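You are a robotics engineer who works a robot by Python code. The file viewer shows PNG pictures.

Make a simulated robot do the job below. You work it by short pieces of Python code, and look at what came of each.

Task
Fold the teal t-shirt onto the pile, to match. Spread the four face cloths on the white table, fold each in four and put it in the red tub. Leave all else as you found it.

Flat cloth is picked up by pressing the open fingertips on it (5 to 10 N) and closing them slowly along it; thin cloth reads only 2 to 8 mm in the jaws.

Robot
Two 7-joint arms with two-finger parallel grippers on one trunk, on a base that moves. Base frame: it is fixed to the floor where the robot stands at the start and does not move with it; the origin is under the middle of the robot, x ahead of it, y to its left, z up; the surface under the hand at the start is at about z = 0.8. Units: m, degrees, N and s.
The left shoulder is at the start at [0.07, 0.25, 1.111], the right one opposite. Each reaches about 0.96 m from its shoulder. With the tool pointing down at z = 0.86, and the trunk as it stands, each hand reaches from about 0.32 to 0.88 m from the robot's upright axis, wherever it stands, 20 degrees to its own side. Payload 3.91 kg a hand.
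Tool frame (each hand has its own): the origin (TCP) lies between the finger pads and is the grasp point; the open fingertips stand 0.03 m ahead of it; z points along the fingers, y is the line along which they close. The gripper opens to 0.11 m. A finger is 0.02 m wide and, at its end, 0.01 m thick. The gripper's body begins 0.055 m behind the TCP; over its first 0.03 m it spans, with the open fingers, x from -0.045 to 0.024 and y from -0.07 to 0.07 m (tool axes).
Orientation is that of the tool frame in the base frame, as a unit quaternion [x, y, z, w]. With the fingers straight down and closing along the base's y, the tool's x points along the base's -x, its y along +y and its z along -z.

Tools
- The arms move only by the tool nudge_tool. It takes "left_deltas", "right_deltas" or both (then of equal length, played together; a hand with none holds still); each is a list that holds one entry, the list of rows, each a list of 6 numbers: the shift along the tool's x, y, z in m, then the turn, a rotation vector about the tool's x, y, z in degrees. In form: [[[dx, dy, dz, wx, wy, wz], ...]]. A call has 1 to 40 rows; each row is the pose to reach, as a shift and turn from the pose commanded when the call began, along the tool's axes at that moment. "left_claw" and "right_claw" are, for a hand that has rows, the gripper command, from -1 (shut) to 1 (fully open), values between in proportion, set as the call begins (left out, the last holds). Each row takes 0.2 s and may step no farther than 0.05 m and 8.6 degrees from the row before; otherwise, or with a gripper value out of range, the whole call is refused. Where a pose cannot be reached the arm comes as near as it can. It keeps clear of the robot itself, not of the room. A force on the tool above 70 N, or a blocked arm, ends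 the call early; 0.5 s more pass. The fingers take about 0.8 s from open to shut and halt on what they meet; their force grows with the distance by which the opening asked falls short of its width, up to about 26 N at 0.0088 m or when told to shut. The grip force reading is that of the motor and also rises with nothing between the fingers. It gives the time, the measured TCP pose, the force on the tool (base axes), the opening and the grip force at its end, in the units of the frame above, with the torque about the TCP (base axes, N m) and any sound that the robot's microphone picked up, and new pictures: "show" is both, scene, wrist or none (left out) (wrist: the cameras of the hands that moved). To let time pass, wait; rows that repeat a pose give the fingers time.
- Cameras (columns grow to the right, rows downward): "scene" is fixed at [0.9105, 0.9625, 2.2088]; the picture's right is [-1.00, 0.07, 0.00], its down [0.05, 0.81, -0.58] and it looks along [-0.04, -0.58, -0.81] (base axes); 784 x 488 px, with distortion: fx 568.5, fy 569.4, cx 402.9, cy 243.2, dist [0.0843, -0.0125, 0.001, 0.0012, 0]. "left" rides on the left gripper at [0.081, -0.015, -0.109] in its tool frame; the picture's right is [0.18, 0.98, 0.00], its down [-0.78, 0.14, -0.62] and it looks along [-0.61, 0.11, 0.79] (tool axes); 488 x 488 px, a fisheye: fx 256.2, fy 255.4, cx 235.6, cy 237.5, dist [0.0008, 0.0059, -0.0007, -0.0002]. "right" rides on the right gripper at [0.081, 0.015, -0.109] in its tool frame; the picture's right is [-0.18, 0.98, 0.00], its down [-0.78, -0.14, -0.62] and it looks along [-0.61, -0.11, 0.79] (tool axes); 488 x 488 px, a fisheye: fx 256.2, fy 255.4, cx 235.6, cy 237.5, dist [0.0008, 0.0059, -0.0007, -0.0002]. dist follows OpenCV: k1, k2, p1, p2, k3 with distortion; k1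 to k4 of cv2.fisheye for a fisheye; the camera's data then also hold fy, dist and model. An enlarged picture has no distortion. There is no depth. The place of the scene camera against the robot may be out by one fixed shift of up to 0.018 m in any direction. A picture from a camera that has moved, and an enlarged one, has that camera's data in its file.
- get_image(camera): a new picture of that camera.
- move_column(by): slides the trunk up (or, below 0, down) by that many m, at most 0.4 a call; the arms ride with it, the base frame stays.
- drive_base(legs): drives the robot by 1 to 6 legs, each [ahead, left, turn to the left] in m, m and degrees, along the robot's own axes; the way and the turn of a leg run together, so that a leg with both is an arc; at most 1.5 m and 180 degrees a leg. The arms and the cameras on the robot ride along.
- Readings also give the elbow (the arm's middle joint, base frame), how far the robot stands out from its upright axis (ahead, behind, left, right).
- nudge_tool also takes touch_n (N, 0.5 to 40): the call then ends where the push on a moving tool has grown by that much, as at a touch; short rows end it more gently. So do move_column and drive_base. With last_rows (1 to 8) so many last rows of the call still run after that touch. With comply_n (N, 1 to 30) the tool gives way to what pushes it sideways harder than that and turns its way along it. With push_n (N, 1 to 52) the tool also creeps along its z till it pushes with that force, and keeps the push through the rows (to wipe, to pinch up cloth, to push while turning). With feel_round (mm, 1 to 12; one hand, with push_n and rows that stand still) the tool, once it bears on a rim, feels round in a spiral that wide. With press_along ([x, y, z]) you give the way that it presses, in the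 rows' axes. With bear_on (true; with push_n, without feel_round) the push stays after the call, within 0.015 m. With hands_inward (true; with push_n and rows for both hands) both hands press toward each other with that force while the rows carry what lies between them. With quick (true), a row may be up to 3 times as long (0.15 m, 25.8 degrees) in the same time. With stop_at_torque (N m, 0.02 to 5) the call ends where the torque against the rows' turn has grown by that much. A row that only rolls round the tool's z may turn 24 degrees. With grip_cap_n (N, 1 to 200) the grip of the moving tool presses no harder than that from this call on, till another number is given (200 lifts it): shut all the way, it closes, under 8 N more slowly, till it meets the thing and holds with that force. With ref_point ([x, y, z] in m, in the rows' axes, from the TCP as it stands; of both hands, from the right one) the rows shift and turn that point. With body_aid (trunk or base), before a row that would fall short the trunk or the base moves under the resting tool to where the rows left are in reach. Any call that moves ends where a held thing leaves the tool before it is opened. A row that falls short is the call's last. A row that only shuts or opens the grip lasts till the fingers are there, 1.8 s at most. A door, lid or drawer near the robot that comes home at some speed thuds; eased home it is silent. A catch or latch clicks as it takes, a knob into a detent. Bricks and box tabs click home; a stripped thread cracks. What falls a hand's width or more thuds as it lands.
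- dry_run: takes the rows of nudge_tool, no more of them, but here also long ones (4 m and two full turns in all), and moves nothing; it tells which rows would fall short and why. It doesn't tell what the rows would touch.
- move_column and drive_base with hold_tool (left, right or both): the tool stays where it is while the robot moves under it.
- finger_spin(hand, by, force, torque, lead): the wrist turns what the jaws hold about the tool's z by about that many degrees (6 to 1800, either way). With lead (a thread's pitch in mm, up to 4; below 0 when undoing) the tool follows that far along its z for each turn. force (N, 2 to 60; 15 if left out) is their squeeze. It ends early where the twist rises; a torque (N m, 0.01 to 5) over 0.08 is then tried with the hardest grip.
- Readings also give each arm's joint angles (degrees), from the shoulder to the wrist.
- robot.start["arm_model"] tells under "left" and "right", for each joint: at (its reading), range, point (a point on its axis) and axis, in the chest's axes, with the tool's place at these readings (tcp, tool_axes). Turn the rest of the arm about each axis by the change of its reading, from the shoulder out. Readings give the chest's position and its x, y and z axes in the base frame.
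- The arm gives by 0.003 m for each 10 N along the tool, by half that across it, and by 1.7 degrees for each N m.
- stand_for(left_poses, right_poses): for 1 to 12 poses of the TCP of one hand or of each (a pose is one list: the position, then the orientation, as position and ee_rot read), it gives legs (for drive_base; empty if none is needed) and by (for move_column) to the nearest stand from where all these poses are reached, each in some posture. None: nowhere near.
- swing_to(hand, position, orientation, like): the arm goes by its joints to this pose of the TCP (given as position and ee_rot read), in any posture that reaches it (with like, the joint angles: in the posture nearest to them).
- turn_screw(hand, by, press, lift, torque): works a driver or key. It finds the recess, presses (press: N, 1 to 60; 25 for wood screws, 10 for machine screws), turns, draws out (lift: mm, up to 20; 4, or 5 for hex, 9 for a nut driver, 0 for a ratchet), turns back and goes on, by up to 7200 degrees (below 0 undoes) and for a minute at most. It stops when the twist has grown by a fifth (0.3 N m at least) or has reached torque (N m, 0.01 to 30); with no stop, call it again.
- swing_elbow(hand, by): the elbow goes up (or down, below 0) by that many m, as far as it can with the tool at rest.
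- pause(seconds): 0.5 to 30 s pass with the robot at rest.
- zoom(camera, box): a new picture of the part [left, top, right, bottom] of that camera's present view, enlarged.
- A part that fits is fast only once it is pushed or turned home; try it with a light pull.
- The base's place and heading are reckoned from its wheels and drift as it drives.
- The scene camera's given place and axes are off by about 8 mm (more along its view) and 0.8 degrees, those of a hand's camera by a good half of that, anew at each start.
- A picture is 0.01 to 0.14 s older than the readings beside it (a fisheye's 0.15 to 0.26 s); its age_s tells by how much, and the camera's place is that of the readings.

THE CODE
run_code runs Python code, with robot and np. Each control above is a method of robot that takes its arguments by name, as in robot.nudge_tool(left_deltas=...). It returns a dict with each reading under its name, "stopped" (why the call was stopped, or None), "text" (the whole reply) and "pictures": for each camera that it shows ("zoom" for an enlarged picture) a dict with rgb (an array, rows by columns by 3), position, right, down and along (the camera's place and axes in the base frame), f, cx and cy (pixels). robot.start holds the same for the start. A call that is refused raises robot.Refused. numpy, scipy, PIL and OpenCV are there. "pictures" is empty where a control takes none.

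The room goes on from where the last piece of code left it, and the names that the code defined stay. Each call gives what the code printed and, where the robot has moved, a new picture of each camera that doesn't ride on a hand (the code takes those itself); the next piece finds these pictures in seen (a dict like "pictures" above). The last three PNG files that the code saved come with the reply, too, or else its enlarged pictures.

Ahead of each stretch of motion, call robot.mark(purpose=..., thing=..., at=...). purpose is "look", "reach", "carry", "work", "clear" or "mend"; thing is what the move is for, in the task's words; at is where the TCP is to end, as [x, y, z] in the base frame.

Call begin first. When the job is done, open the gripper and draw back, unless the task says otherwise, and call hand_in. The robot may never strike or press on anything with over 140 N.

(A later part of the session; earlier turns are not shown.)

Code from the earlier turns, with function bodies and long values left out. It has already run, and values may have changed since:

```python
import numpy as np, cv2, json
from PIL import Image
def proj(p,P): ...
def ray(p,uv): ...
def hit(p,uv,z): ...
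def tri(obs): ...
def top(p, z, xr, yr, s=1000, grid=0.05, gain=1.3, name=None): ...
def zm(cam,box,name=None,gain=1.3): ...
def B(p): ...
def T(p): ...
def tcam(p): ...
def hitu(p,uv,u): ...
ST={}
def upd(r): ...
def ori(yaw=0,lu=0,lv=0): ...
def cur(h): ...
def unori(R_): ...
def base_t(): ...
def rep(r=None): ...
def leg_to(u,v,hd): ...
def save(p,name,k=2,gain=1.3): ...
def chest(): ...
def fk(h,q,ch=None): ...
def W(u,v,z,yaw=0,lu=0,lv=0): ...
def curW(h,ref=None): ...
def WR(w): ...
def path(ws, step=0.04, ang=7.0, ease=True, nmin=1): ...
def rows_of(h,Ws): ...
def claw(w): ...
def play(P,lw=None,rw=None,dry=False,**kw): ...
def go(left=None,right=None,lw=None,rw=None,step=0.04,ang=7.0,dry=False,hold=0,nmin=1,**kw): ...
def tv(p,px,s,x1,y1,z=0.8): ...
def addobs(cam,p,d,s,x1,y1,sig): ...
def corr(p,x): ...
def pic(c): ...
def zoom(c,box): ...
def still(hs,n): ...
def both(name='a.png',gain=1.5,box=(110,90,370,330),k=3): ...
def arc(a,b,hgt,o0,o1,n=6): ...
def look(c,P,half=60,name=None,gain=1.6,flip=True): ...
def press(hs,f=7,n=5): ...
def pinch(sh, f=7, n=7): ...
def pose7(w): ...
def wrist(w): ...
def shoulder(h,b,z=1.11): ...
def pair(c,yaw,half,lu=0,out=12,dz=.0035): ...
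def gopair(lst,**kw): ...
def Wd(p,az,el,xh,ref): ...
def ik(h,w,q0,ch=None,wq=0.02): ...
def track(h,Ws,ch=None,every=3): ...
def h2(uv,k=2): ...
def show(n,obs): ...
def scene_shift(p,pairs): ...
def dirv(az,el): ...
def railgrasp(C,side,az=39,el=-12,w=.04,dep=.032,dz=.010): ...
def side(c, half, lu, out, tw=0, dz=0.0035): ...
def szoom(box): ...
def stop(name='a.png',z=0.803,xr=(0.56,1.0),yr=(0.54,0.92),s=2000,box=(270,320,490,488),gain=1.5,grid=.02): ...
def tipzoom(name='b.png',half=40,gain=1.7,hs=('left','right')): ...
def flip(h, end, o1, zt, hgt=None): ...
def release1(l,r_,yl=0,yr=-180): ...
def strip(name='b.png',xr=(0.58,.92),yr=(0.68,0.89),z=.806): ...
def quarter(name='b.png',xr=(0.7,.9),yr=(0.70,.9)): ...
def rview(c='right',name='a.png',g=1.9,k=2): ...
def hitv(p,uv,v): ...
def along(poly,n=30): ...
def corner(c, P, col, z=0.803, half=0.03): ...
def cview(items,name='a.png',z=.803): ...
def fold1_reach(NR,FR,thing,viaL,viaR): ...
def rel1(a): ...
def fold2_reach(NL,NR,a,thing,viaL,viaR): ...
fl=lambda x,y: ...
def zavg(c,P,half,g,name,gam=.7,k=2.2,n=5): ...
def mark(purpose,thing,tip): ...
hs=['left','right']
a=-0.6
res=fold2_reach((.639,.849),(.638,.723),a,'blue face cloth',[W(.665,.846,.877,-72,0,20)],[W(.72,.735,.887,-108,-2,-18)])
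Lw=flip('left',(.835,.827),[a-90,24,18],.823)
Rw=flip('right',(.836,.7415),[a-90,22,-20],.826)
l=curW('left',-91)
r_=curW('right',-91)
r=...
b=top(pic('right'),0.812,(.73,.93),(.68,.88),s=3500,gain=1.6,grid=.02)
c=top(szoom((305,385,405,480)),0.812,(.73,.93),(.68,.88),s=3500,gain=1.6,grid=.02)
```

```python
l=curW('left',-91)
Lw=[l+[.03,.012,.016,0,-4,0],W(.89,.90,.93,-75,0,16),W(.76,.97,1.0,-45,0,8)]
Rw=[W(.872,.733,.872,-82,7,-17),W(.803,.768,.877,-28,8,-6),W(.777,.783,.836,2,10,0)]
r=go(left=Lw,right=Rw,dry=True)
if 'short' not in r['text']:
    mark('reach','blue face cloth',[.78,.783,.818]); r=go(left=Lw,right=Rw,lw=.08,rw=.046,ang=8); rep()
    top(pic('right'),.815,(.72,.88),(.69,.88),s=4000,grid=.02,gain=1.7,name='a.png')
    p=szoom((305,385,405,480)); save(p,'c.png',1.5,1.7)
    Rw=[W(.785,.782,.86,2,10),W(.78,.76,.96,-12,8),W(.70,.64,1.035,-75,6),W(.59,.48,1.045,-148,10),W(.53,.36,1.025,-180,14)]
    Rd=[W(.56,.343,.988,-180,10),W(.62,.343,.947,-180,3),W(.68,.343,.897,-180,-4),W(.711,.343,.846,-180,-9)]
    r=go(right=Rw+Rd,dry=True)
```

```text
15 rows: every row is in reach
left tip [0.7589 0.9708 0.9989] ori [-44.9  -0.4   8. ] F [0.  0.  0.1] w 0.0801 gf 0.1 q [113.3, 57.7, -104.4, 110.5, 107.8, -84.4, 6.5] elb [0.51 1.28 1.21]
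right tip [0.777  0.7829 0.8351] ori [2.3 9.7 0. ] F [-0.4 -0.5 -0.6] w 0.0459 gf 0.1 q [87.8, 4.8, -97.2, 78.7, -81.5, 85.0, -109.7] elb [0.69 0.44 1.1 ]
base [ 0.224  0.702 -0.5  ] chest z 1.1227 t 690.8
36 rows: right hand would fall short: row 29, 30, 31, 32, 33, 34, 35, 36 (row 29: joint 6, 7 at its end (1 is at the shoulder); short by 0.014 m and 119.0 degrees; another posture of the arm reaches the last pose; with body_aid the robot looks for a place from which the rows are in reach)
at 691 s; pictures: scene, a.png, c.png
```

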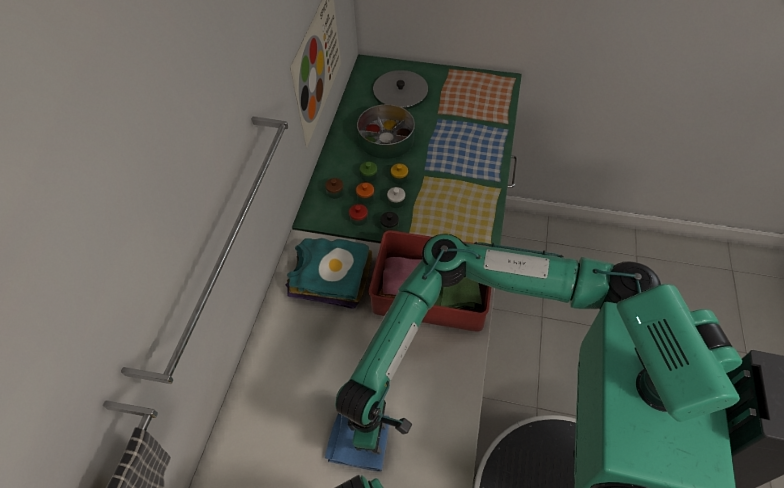

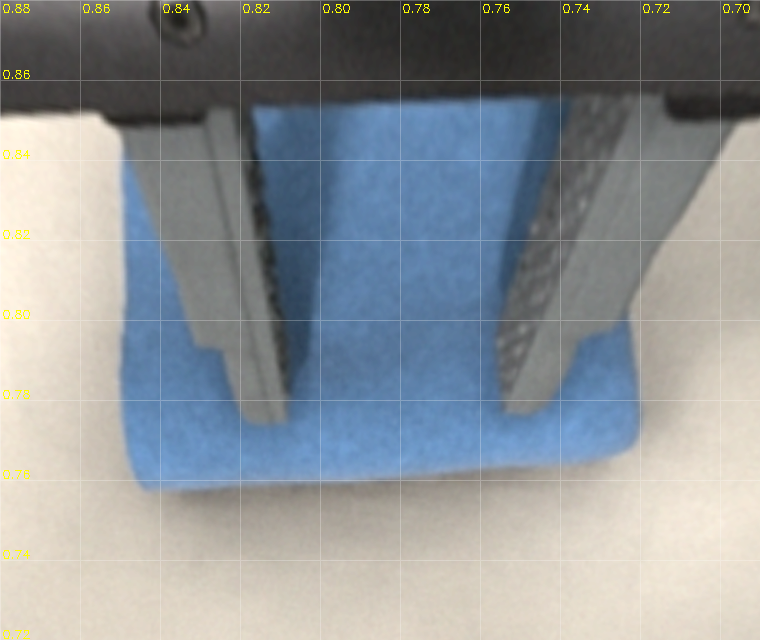

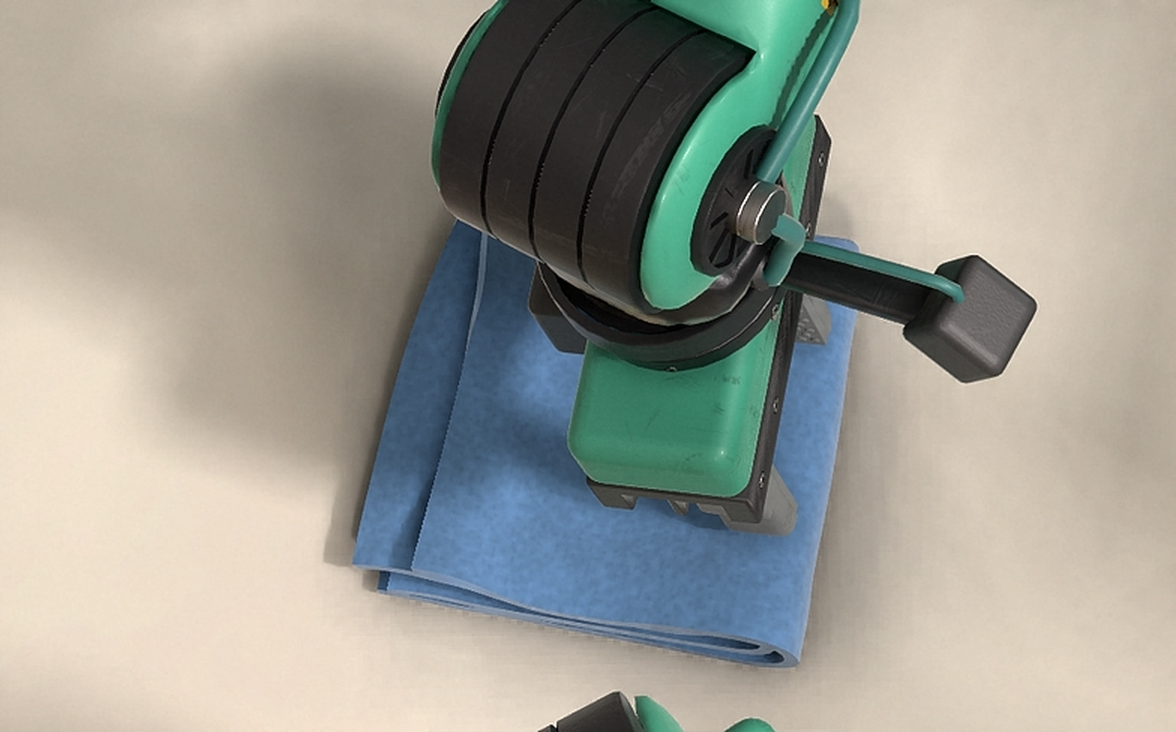

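```python
def tr(un,lu,zz,lv=0):
    Rw=[W(.785,.782,.86,2,10),W(.78,.76,.96,-12,8),W(.71,.64,1.035,-75,3),W(.61,.48,1.04,-148,lu,lv),W(un,.36,zz,-180,lu,lv)]
    Rd=[W(un+.025,.343,.985,-180,lu,lv),W(.62,.343,.947,-180,0,lv*.5),W(.68,.343,.897,-180,-4),W(.711,.343,.846,-180,-9)]
    print(un,lu,zz,lv,end=' '); r=go(right=Rw+Rd,dry=True); return Rw,Rd
for un,lu,zz,lv in((.53,4,1.02,0),(.545,4,1.015,0),(.545,0,1.015,-8),(.56,0,1.015,0),(.54,4,1.015,-14)): tr(un,lu,zz,lv)
```

```text
0.53 4 1.02 0 36 rows: right hand would fall short: row 29, 30, 31, 32, 33, 34, 35, 36 (row 29: joint 6, 7 at its end (1 is at the shoulder); short by 0.014 m and 119.0 degrees; another posture of the arm reaches the last pose; with body_aid the robot looks for a place from which the rows are in reach)
0.545 4 1.015 0 35 rows: right hand would fall short: row 28, 29, 30, 31, 32, 33, 34, 35 (row 28: joint 6, 7 at its end (1 is at the shoulder); short by 0.013 m and 117.0 degrees; another posture of the arm reaches the last pose; with body_aid the robot looks for a place from which the rows are in reach)
0.545 0 1.015 -8 35 rows: right hand would fall short: row 28, 29, 30, 31, 32, 33, 34, 35 (row 28: joint 6, 7 at its end (1 is at the shoulder); short by 0.013 m and 119.0 degrees; another posture of the arm reaches the last pose; with body_aid the robot looks for a place from which the rows are in reach)
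0.56 0 1.015 0 35 rows: right hand would fall short: row 28, 29, 30, 31, 32, 33, 34, 35 (row 28: joint 6, 7 at its end (1 is at the shoulder); short by 0.012 m and 118.0 degrees; another posture of the arm reaches the last pose; with body_aid the robot looks for a place from which the rows are in reach)
0.54 4 1.015 -14 35 rows: right hand would fall short: row 28, 29, 30, 31, 32, 33, 34, 35 (row 28: joint 6, 7 at its end (1 is at the shoulder); short by 0.014 m and 120.0 degrees; another posture of the arm reaches the last pose; with body_aid the robot looks for a place from which the rows are in reach)
at 691 s; pictures: scene
```

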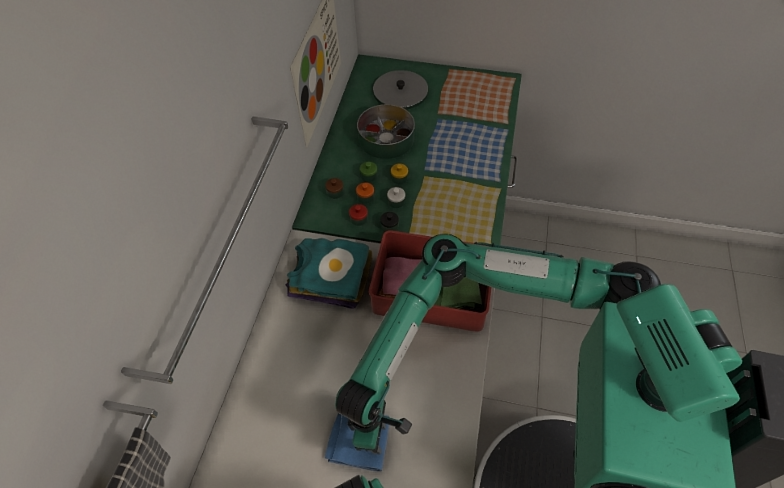

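```python
Rw=[W(.785,.782,.86,2,10),W(.78,.76,.96,-12,8),W(.70,.64,1.035,-75,5),W(.59,.48,1.04,-146,6),W(.53,.36,1.02,-174,6)]
Rd=[W(.56,.343,.987,-175,6),W(.62,.343,.947,-175,2),W(.68,.343,.897,-175,-4),W(.711,.343,.846,-175,-9)]
r=go(right=Rw+Rd,dry=True)
```

```text
35 rows: every row is in reach
at 691 s; pictures: scene
```

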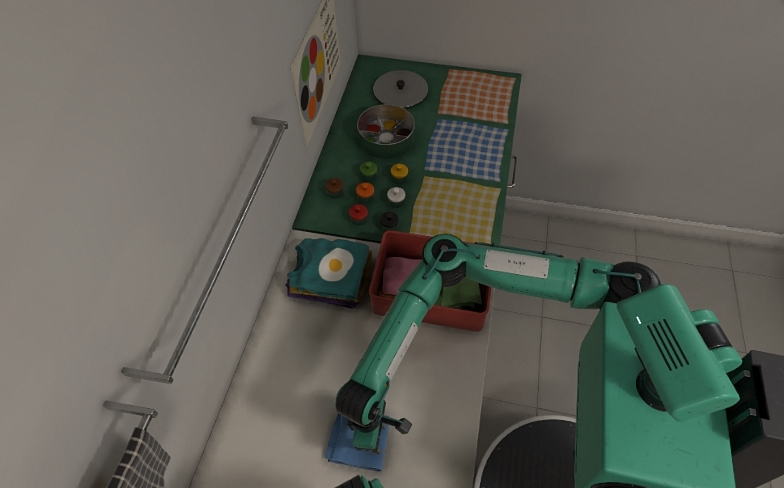

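```python
r=go(right=[W(.7815,.784,.820,2,10)],step=.012)
r=press(['right'],f=6,n=4)
r=pinch({'right':[0,0]},f=7,n=7); print(curW('right',0).round(3),ST['right_grip_width'])
rview(name='b.png',g=1.6)
if ST['right_grip_width']>.007:
    mark('carry','blue face cloth',[.711,.343,.846])
    Rw[-1]=W(.53,.355,1.02,-172,6)
    r=go(right=Rw,step=.033,ang=7.5); rep()
    p=szoom([420,215,540,335]); save(p,'a.png',1.8,1.8)
    rview(name='c.png',g=1.6)
```

```text
[ 0.78   0.784  0.816  1.848 10.095 -0.075] 0.0165
left tip [0.7582 0.9698 0.9994] ori [-44.9  -0.4   8. ] F [ 0.2  0.3 -0.1] w 0.0801 gf 0.2 q [113.1, 57.8, -104.4, 110.3, 107.8, -84.3, 6.4] elb [0.51 1.28 1.21]
right tip [0.5303 0.3546 1.0162] ori [-1.72e+02  6.10e+00 -1.00e-01] F [-0.5 -0.5 -0.9] w 0.0104 gf 21.4 q [128.4, 82.8, -105.9, 140.1, -64.6, 103.5, 51.1] elb [0.34 0.06 1.16]
base [ 0.224  0.702 -0.5  ] chest z 1.1232 t 704.6
at 705 s; pictures: scene, b.png, a.png, c.png
```

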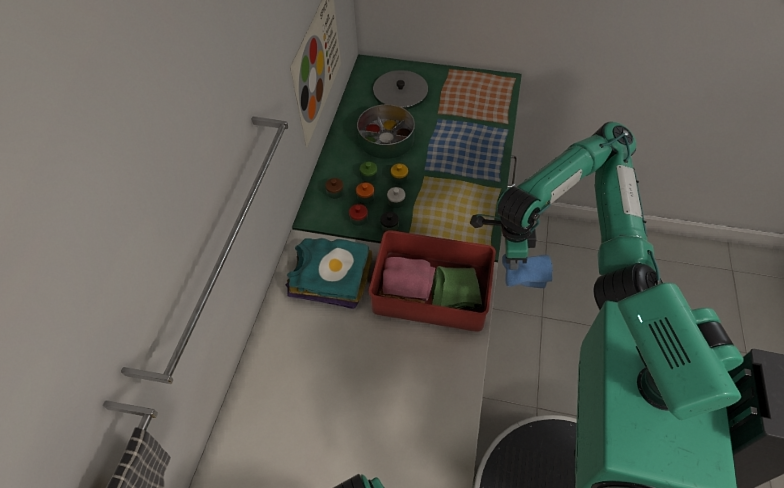

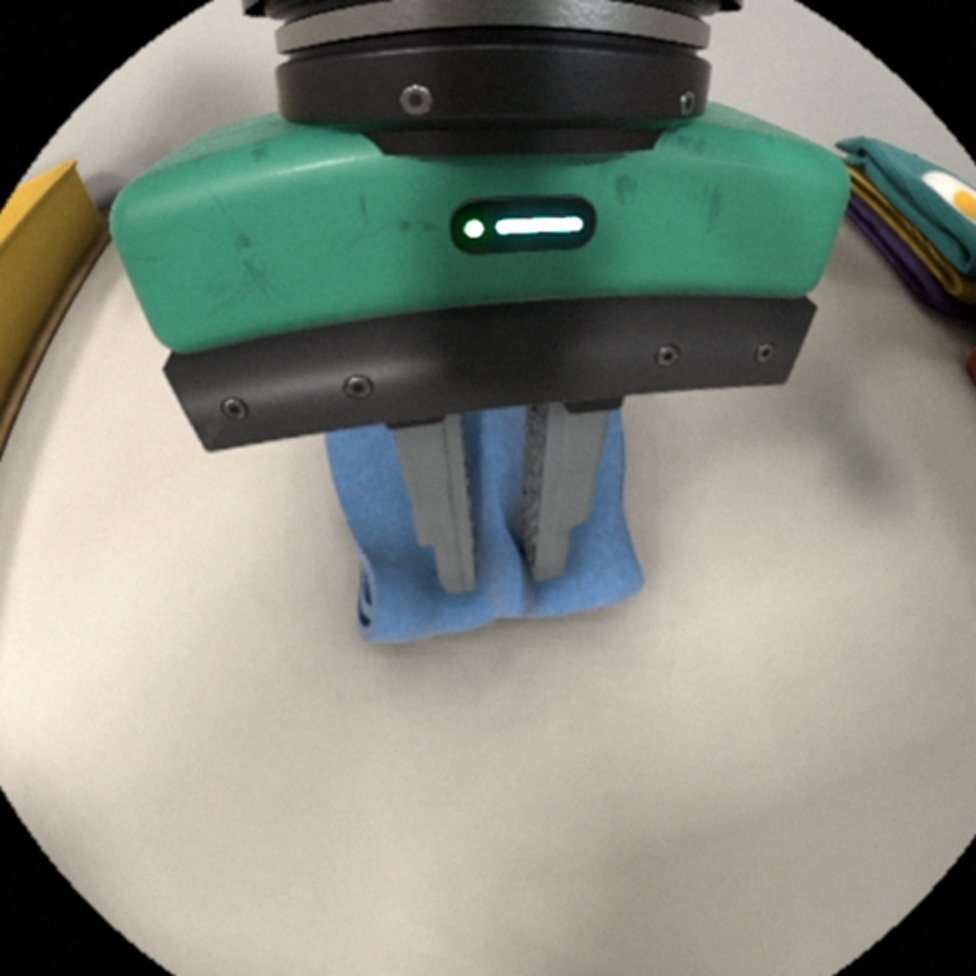

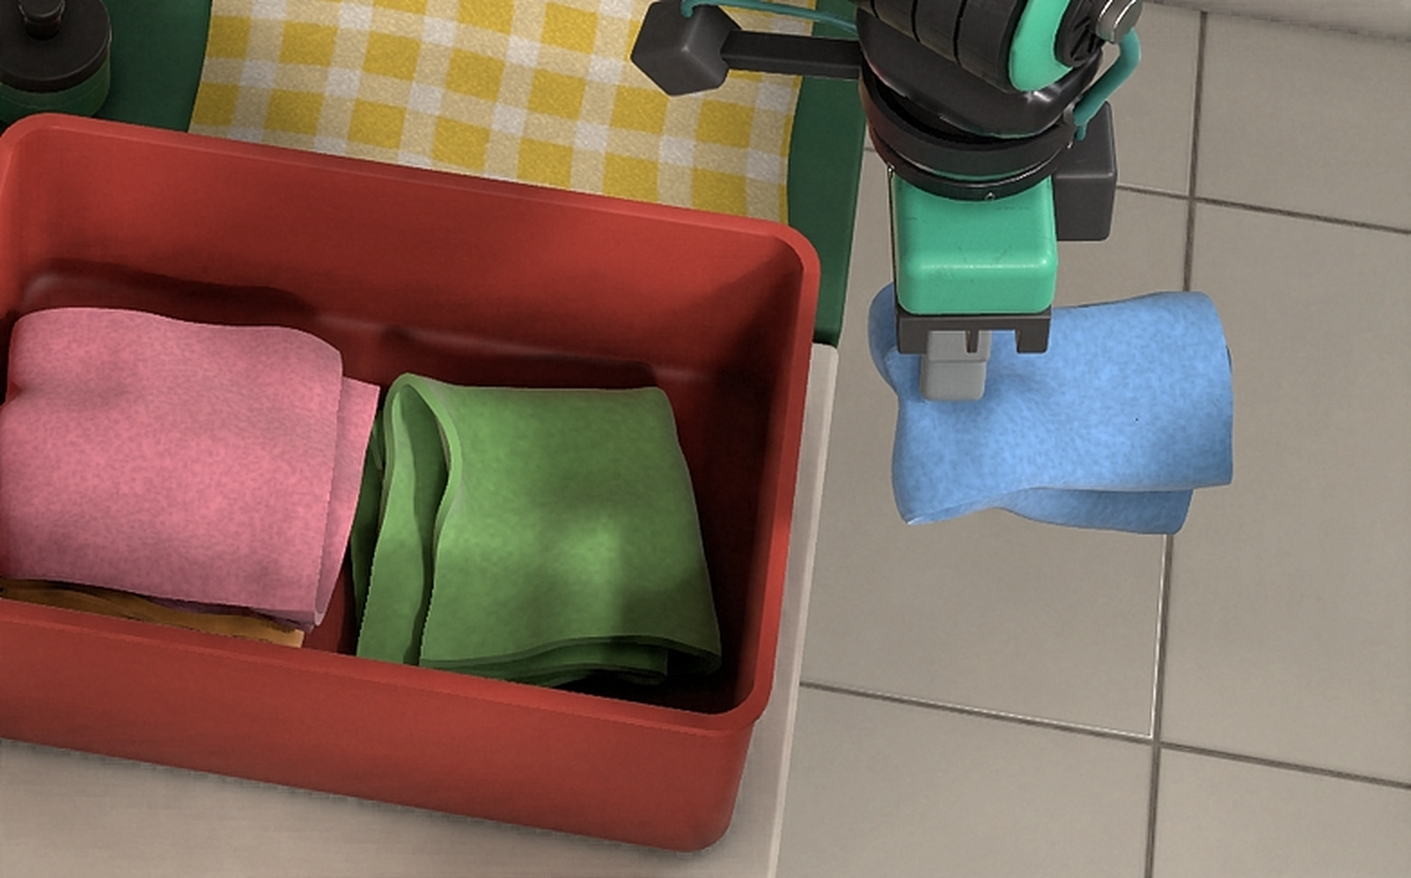

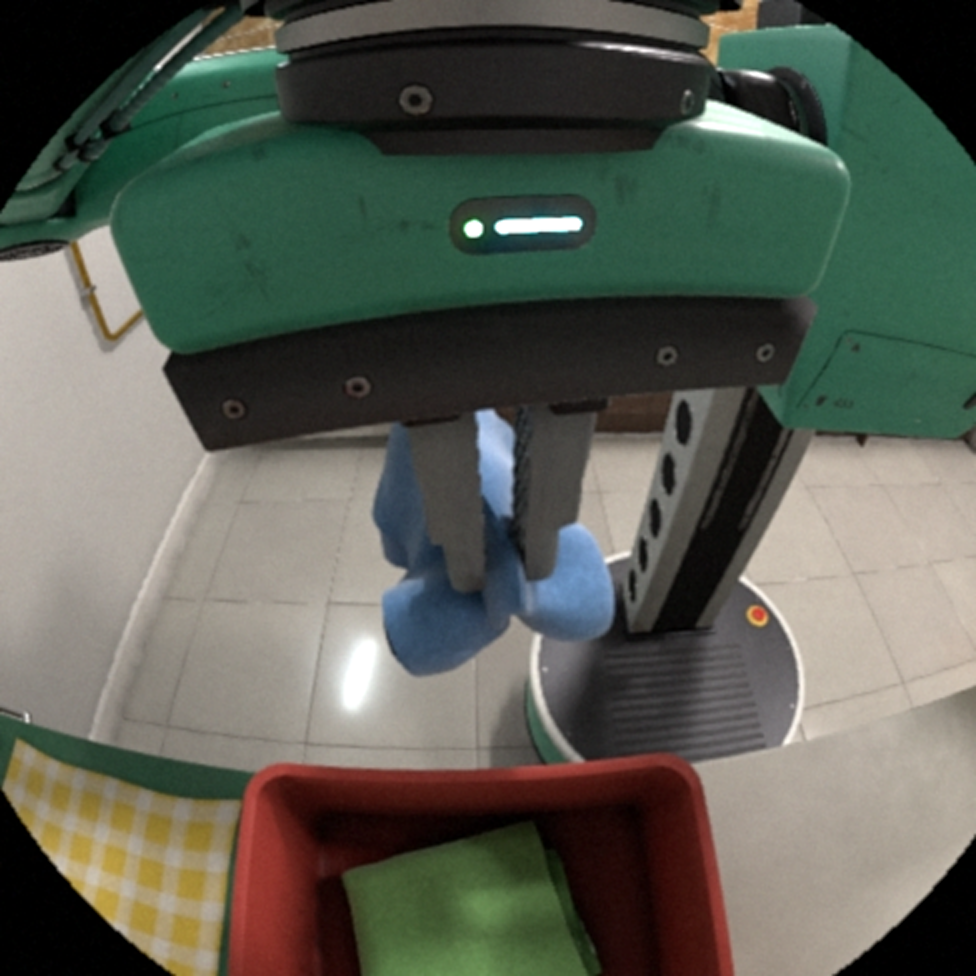

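```python
P=np.array([.49,.355,.99])
zs=szoom([495,245,565,300]); save(zs,'a.png',1.6,1.6)
z=look('right',P,75,None); im=np.clip(z['rgb']*2.0,0,255).astype(np.uint8)[::-1,::-1]; Image.fromarray(cv2.resize(im,None,fx=2,fy=2,interpolation=cv2.INTER_CUBIC)).save('b.png')
print(proj(pic('left'),P)); p=rview('left','c.png',1.5)
```

```text
[-57.50857438 245.71633597]
at 705 s; pictures: a.png, b.png, c.png
```

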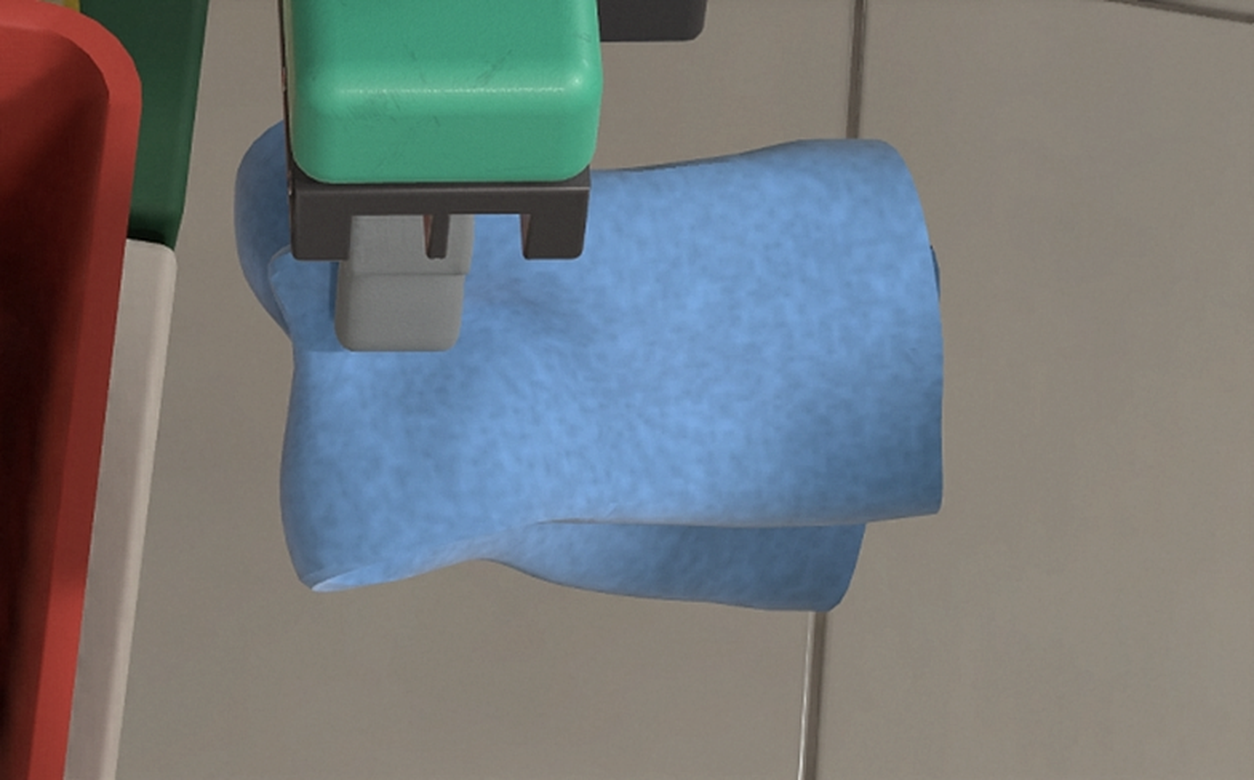

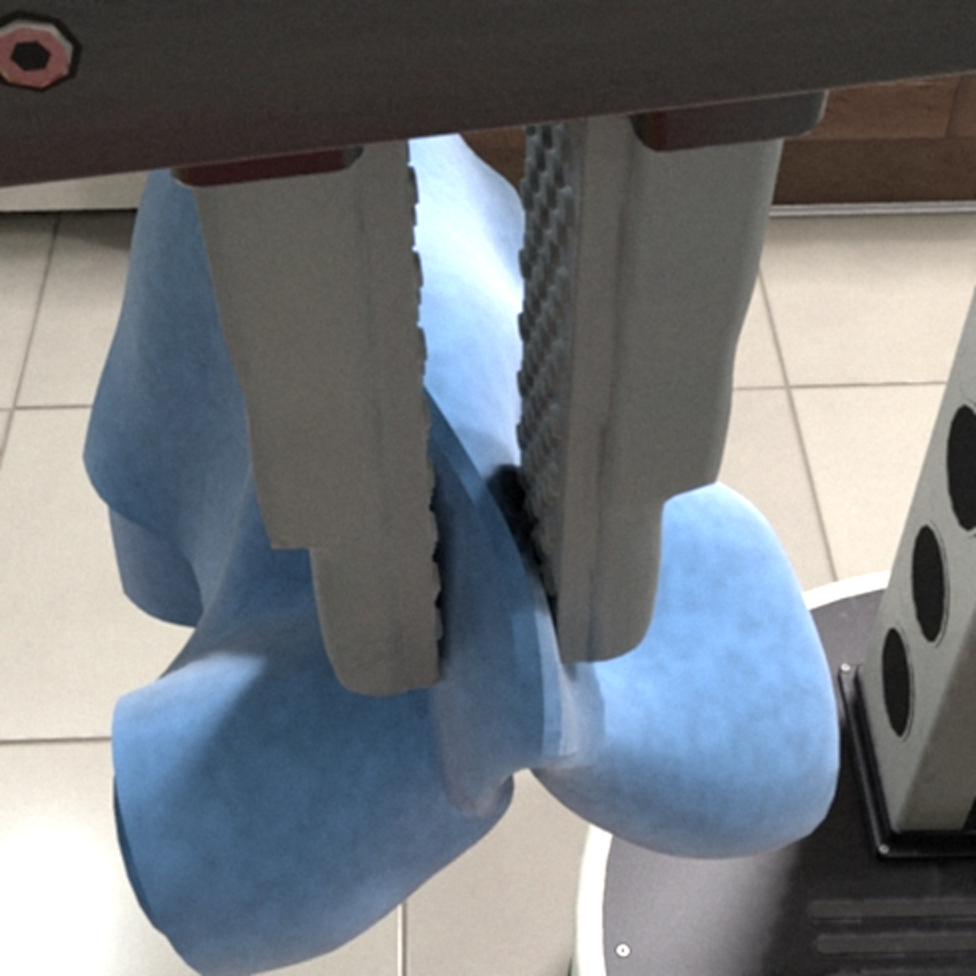

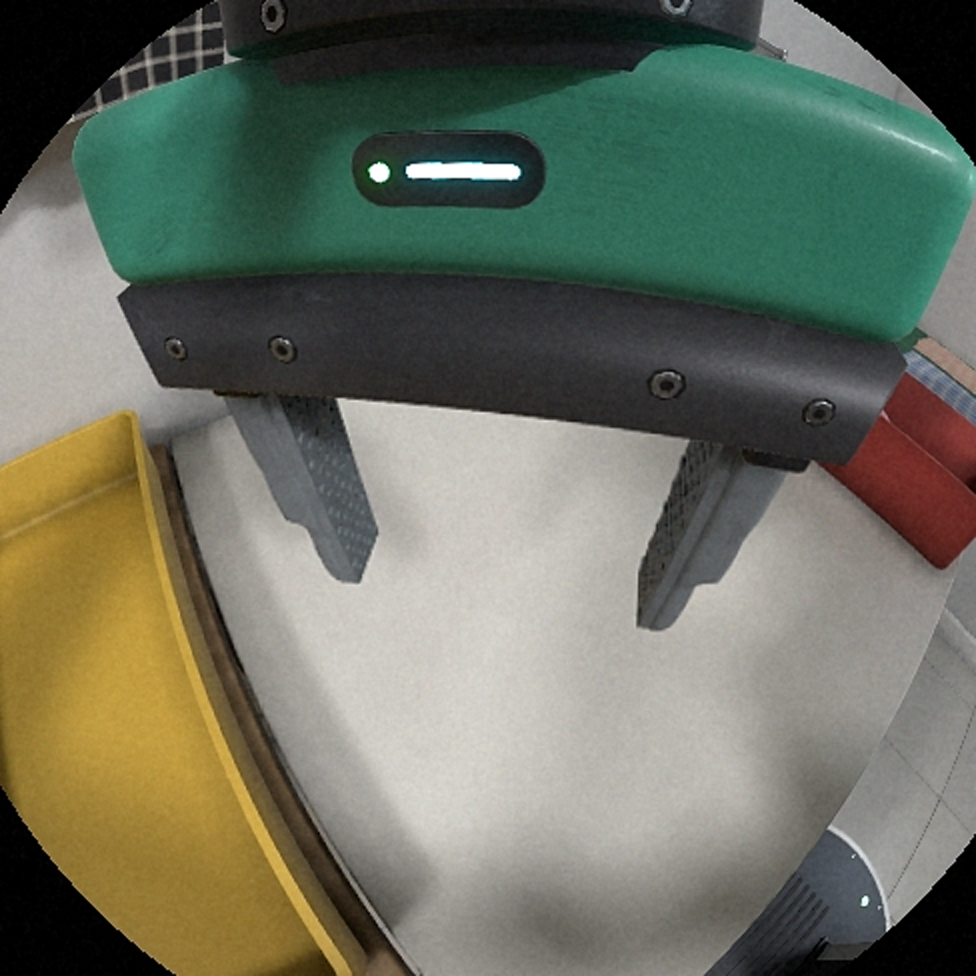

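```python
Rd=[W(.565,.343,.985,-176,8),W(.605,.339,.947,-177,10),W(.64,.338,.908,-177,11),W(.667,.338,.868,-177,10)]
r=go(right=Rd+[W(.711,.34,.846,-177,-6)],dry=True)
if 'short' not in r['text']:
    r=go(right=Rd,step=.02); rep()
    p=szoom([400,228,520,335]); save(p,'a.png',1.8,1.8)
    rview(name='c.png',g=2.0)
```

```text
9 rows: every row is in reach
left tip [0.7581 0.9699 0.9994] ori [-44.9  -0.4   8. ] F [-0.   0.4 -0.1] w 0.0801 gf 0.0 q [113.1, 57.8, -104.4, 110.4, 107.8, -84.2, 6.4] elb [0.51 1.28 1.21]
right tip [0.6669 0.3386 0.8677] ori [-1.769e+02  1.000e+01  1.000e-01] F [-0.3 -0.7 -0.8] w 0.0104 gf 21.2 q [109.3, 68.1, -119.0, 118.3, -81.8, 83.8, 43.4] elb [0.44 0.09 1.17]
base [ 0.224  0.702 -0.5  ] chest z 1.1234 t 707.5
at 708 s; pictures: scene, a.png, c.png
```

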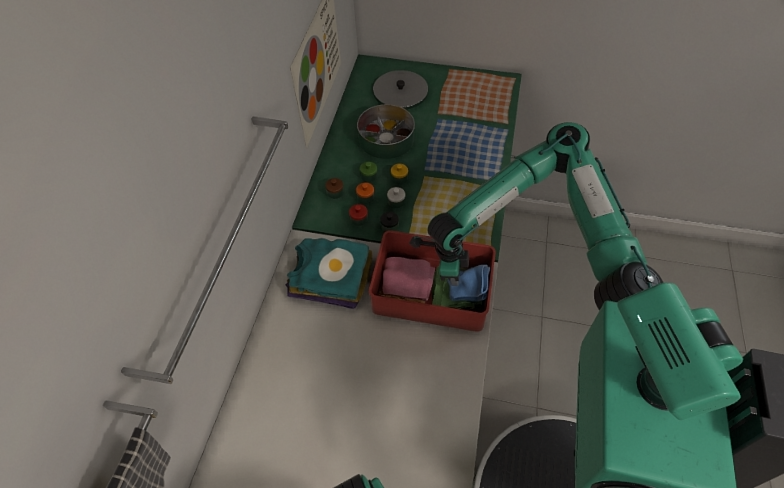

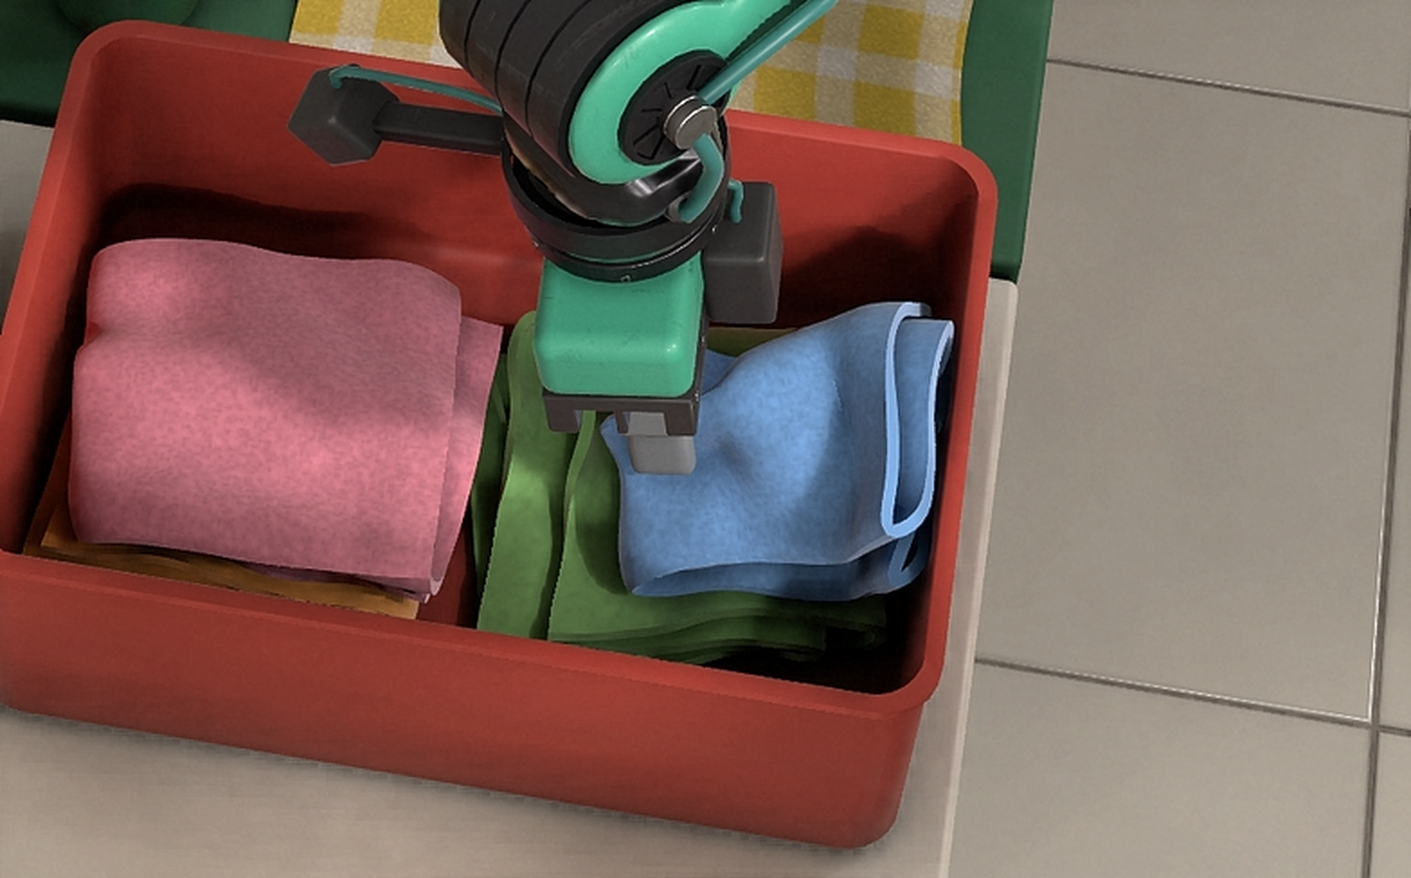

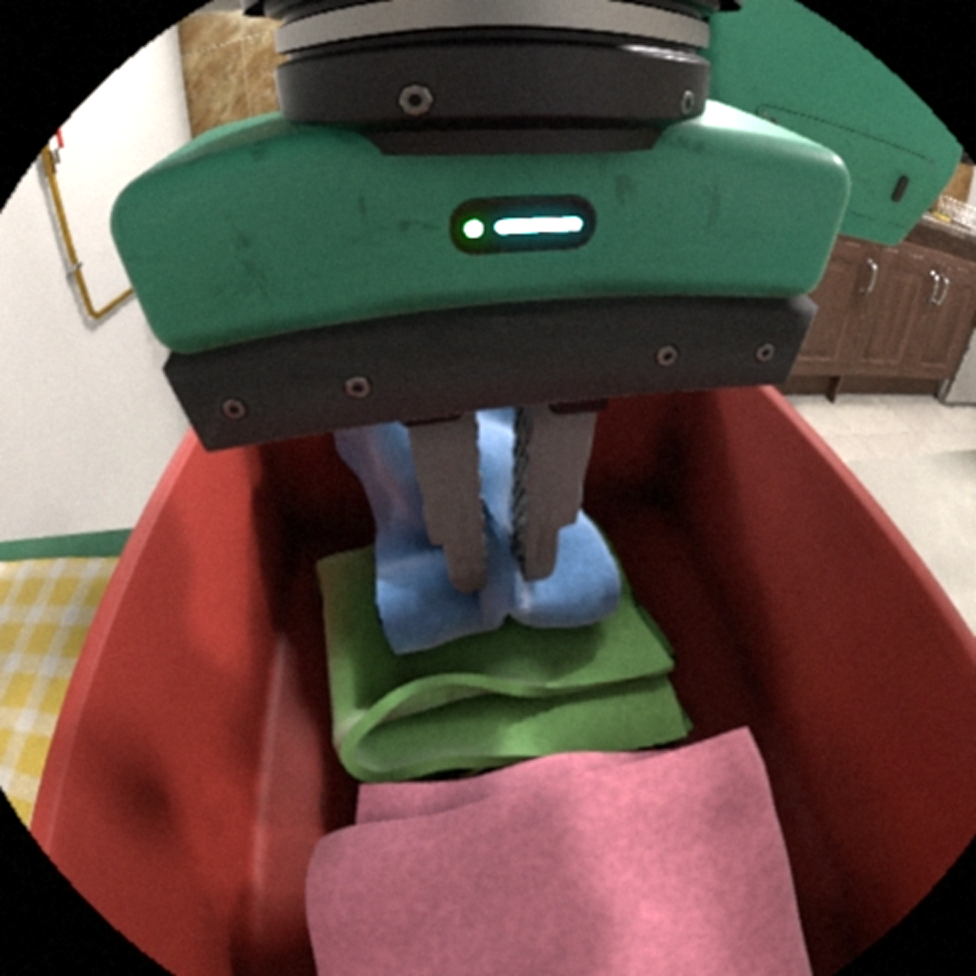

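```python
r=go(right=[W(.69,.338,.857,-177,6),W(.714,.339,.846,-177,-3)],step=.011); rep()
p=szoom([400,228,520,335]); save(p,'a.png',1.8,1.8)
rview(name='c.png',g=2.0)
```

```text
left tip [0.758  0.97   0.9994] ori [-44.9  -0.3   8. ] F [-0.   0.4 -0.2] w 0.0801 gf 0.0 q [113.1, 57.8, -104.4, 110.4, 107.8, -84.2, 6.4] elb [0.51 1.28 1.21]
right tip [0.7144 0.3385 0.8473] ori [-1.771e+02 -2.900e+00  1.000e-01] F [-1.7 -0.7  2.4] w 0.0104 gf 20.7 q [106.2, 68.2, -118.2, 118.2, -93.4, 73.8, 45.8] elb [0.45 0.09 1.16]
base [ 0.224  0.702 -0.5  ] chest z 1.1235 t 709.2
at 710 s; pictures: scene, a.png, c.png
```

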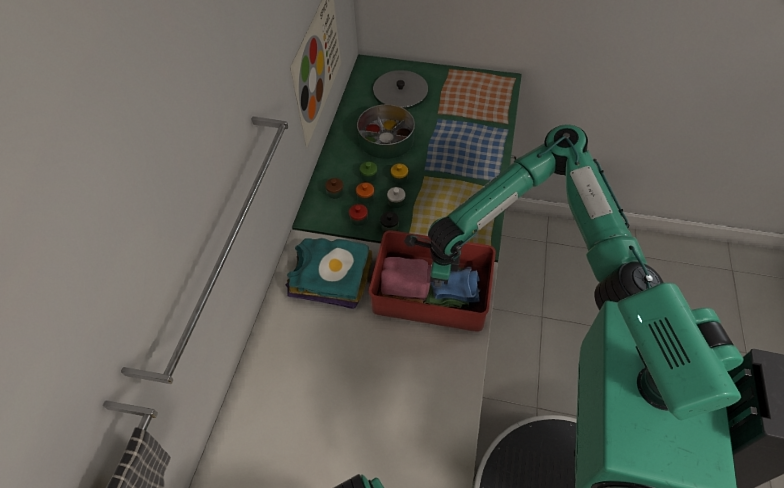

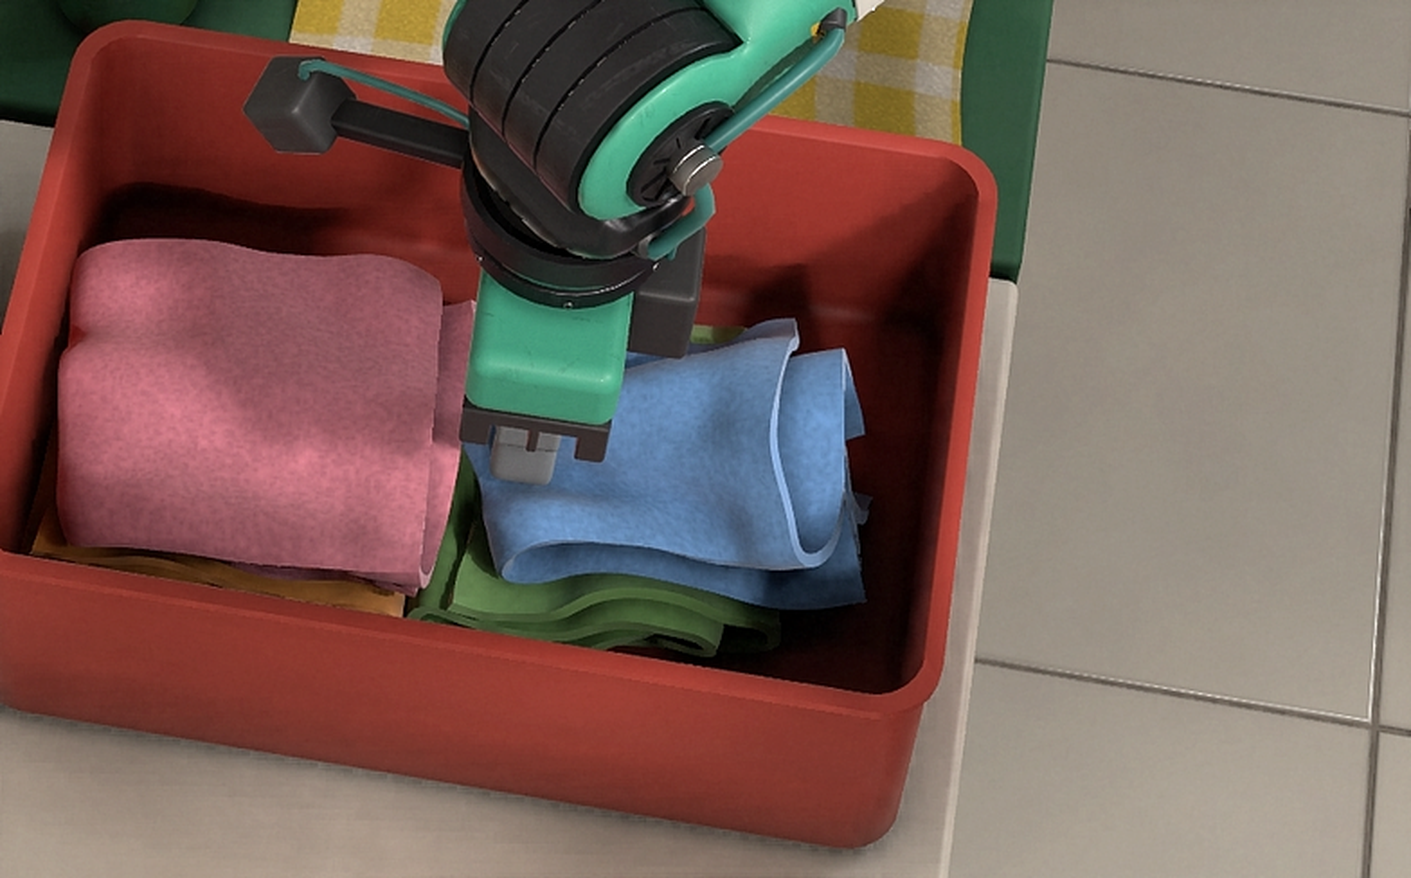

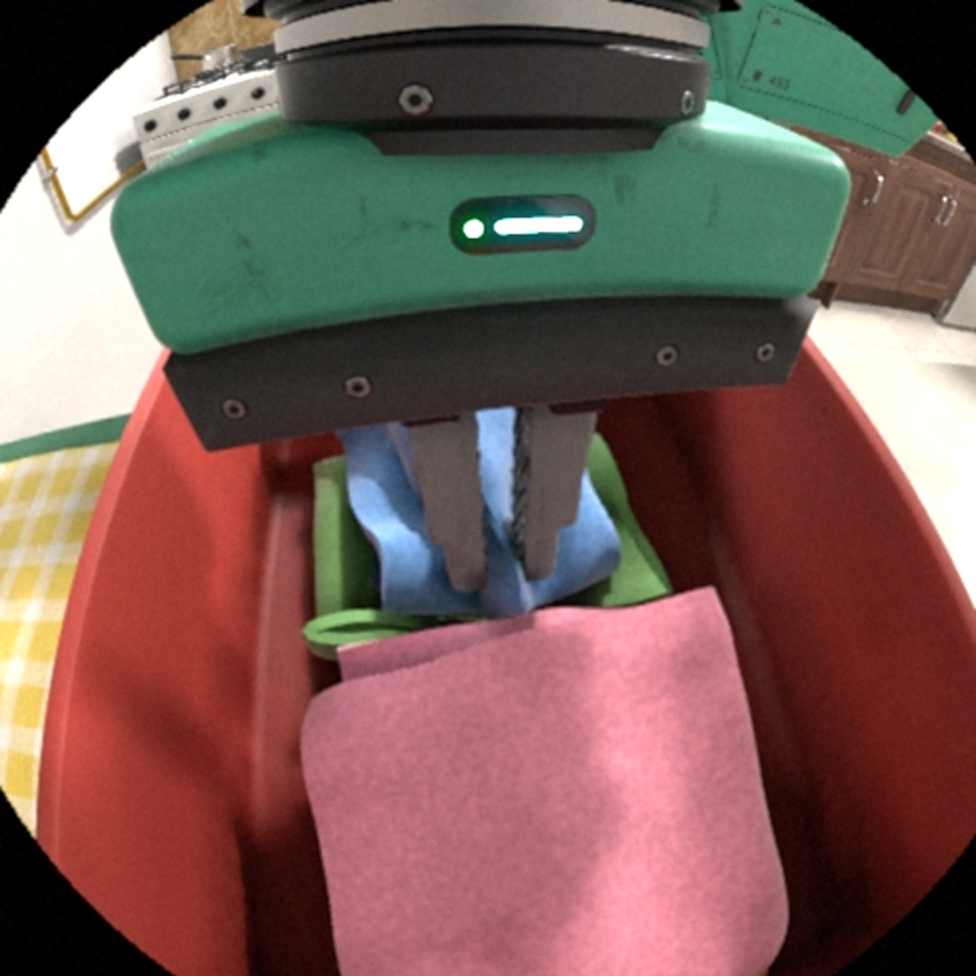

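```python
def szavg(box,g,name,gam=.7,k=1.8,n=4):
    acc=0
    for i in range(n):
        z=szoom(box); acc=acc+z['rgb'].astype(float)
    im=np.clip(255*(acc/n/255*g)**gam,0,255).astype(np.uint8); Image.fromarray(cv2.resize(im,None,fx=k,fy=k,interpolation=cv2.INTER_CUBIC)).save(name); return z
zs=szavg([420,258,495,318],2.0,'a.png')
zr=zavg('right',(.715,.339,.84),85,2.2,'b0.png'); Image.open('b0.png').rotate(180).save('b.png')
import os; os.remove('b0.png')
```

```text
at 710 s; pictures: a.png, b.png
```

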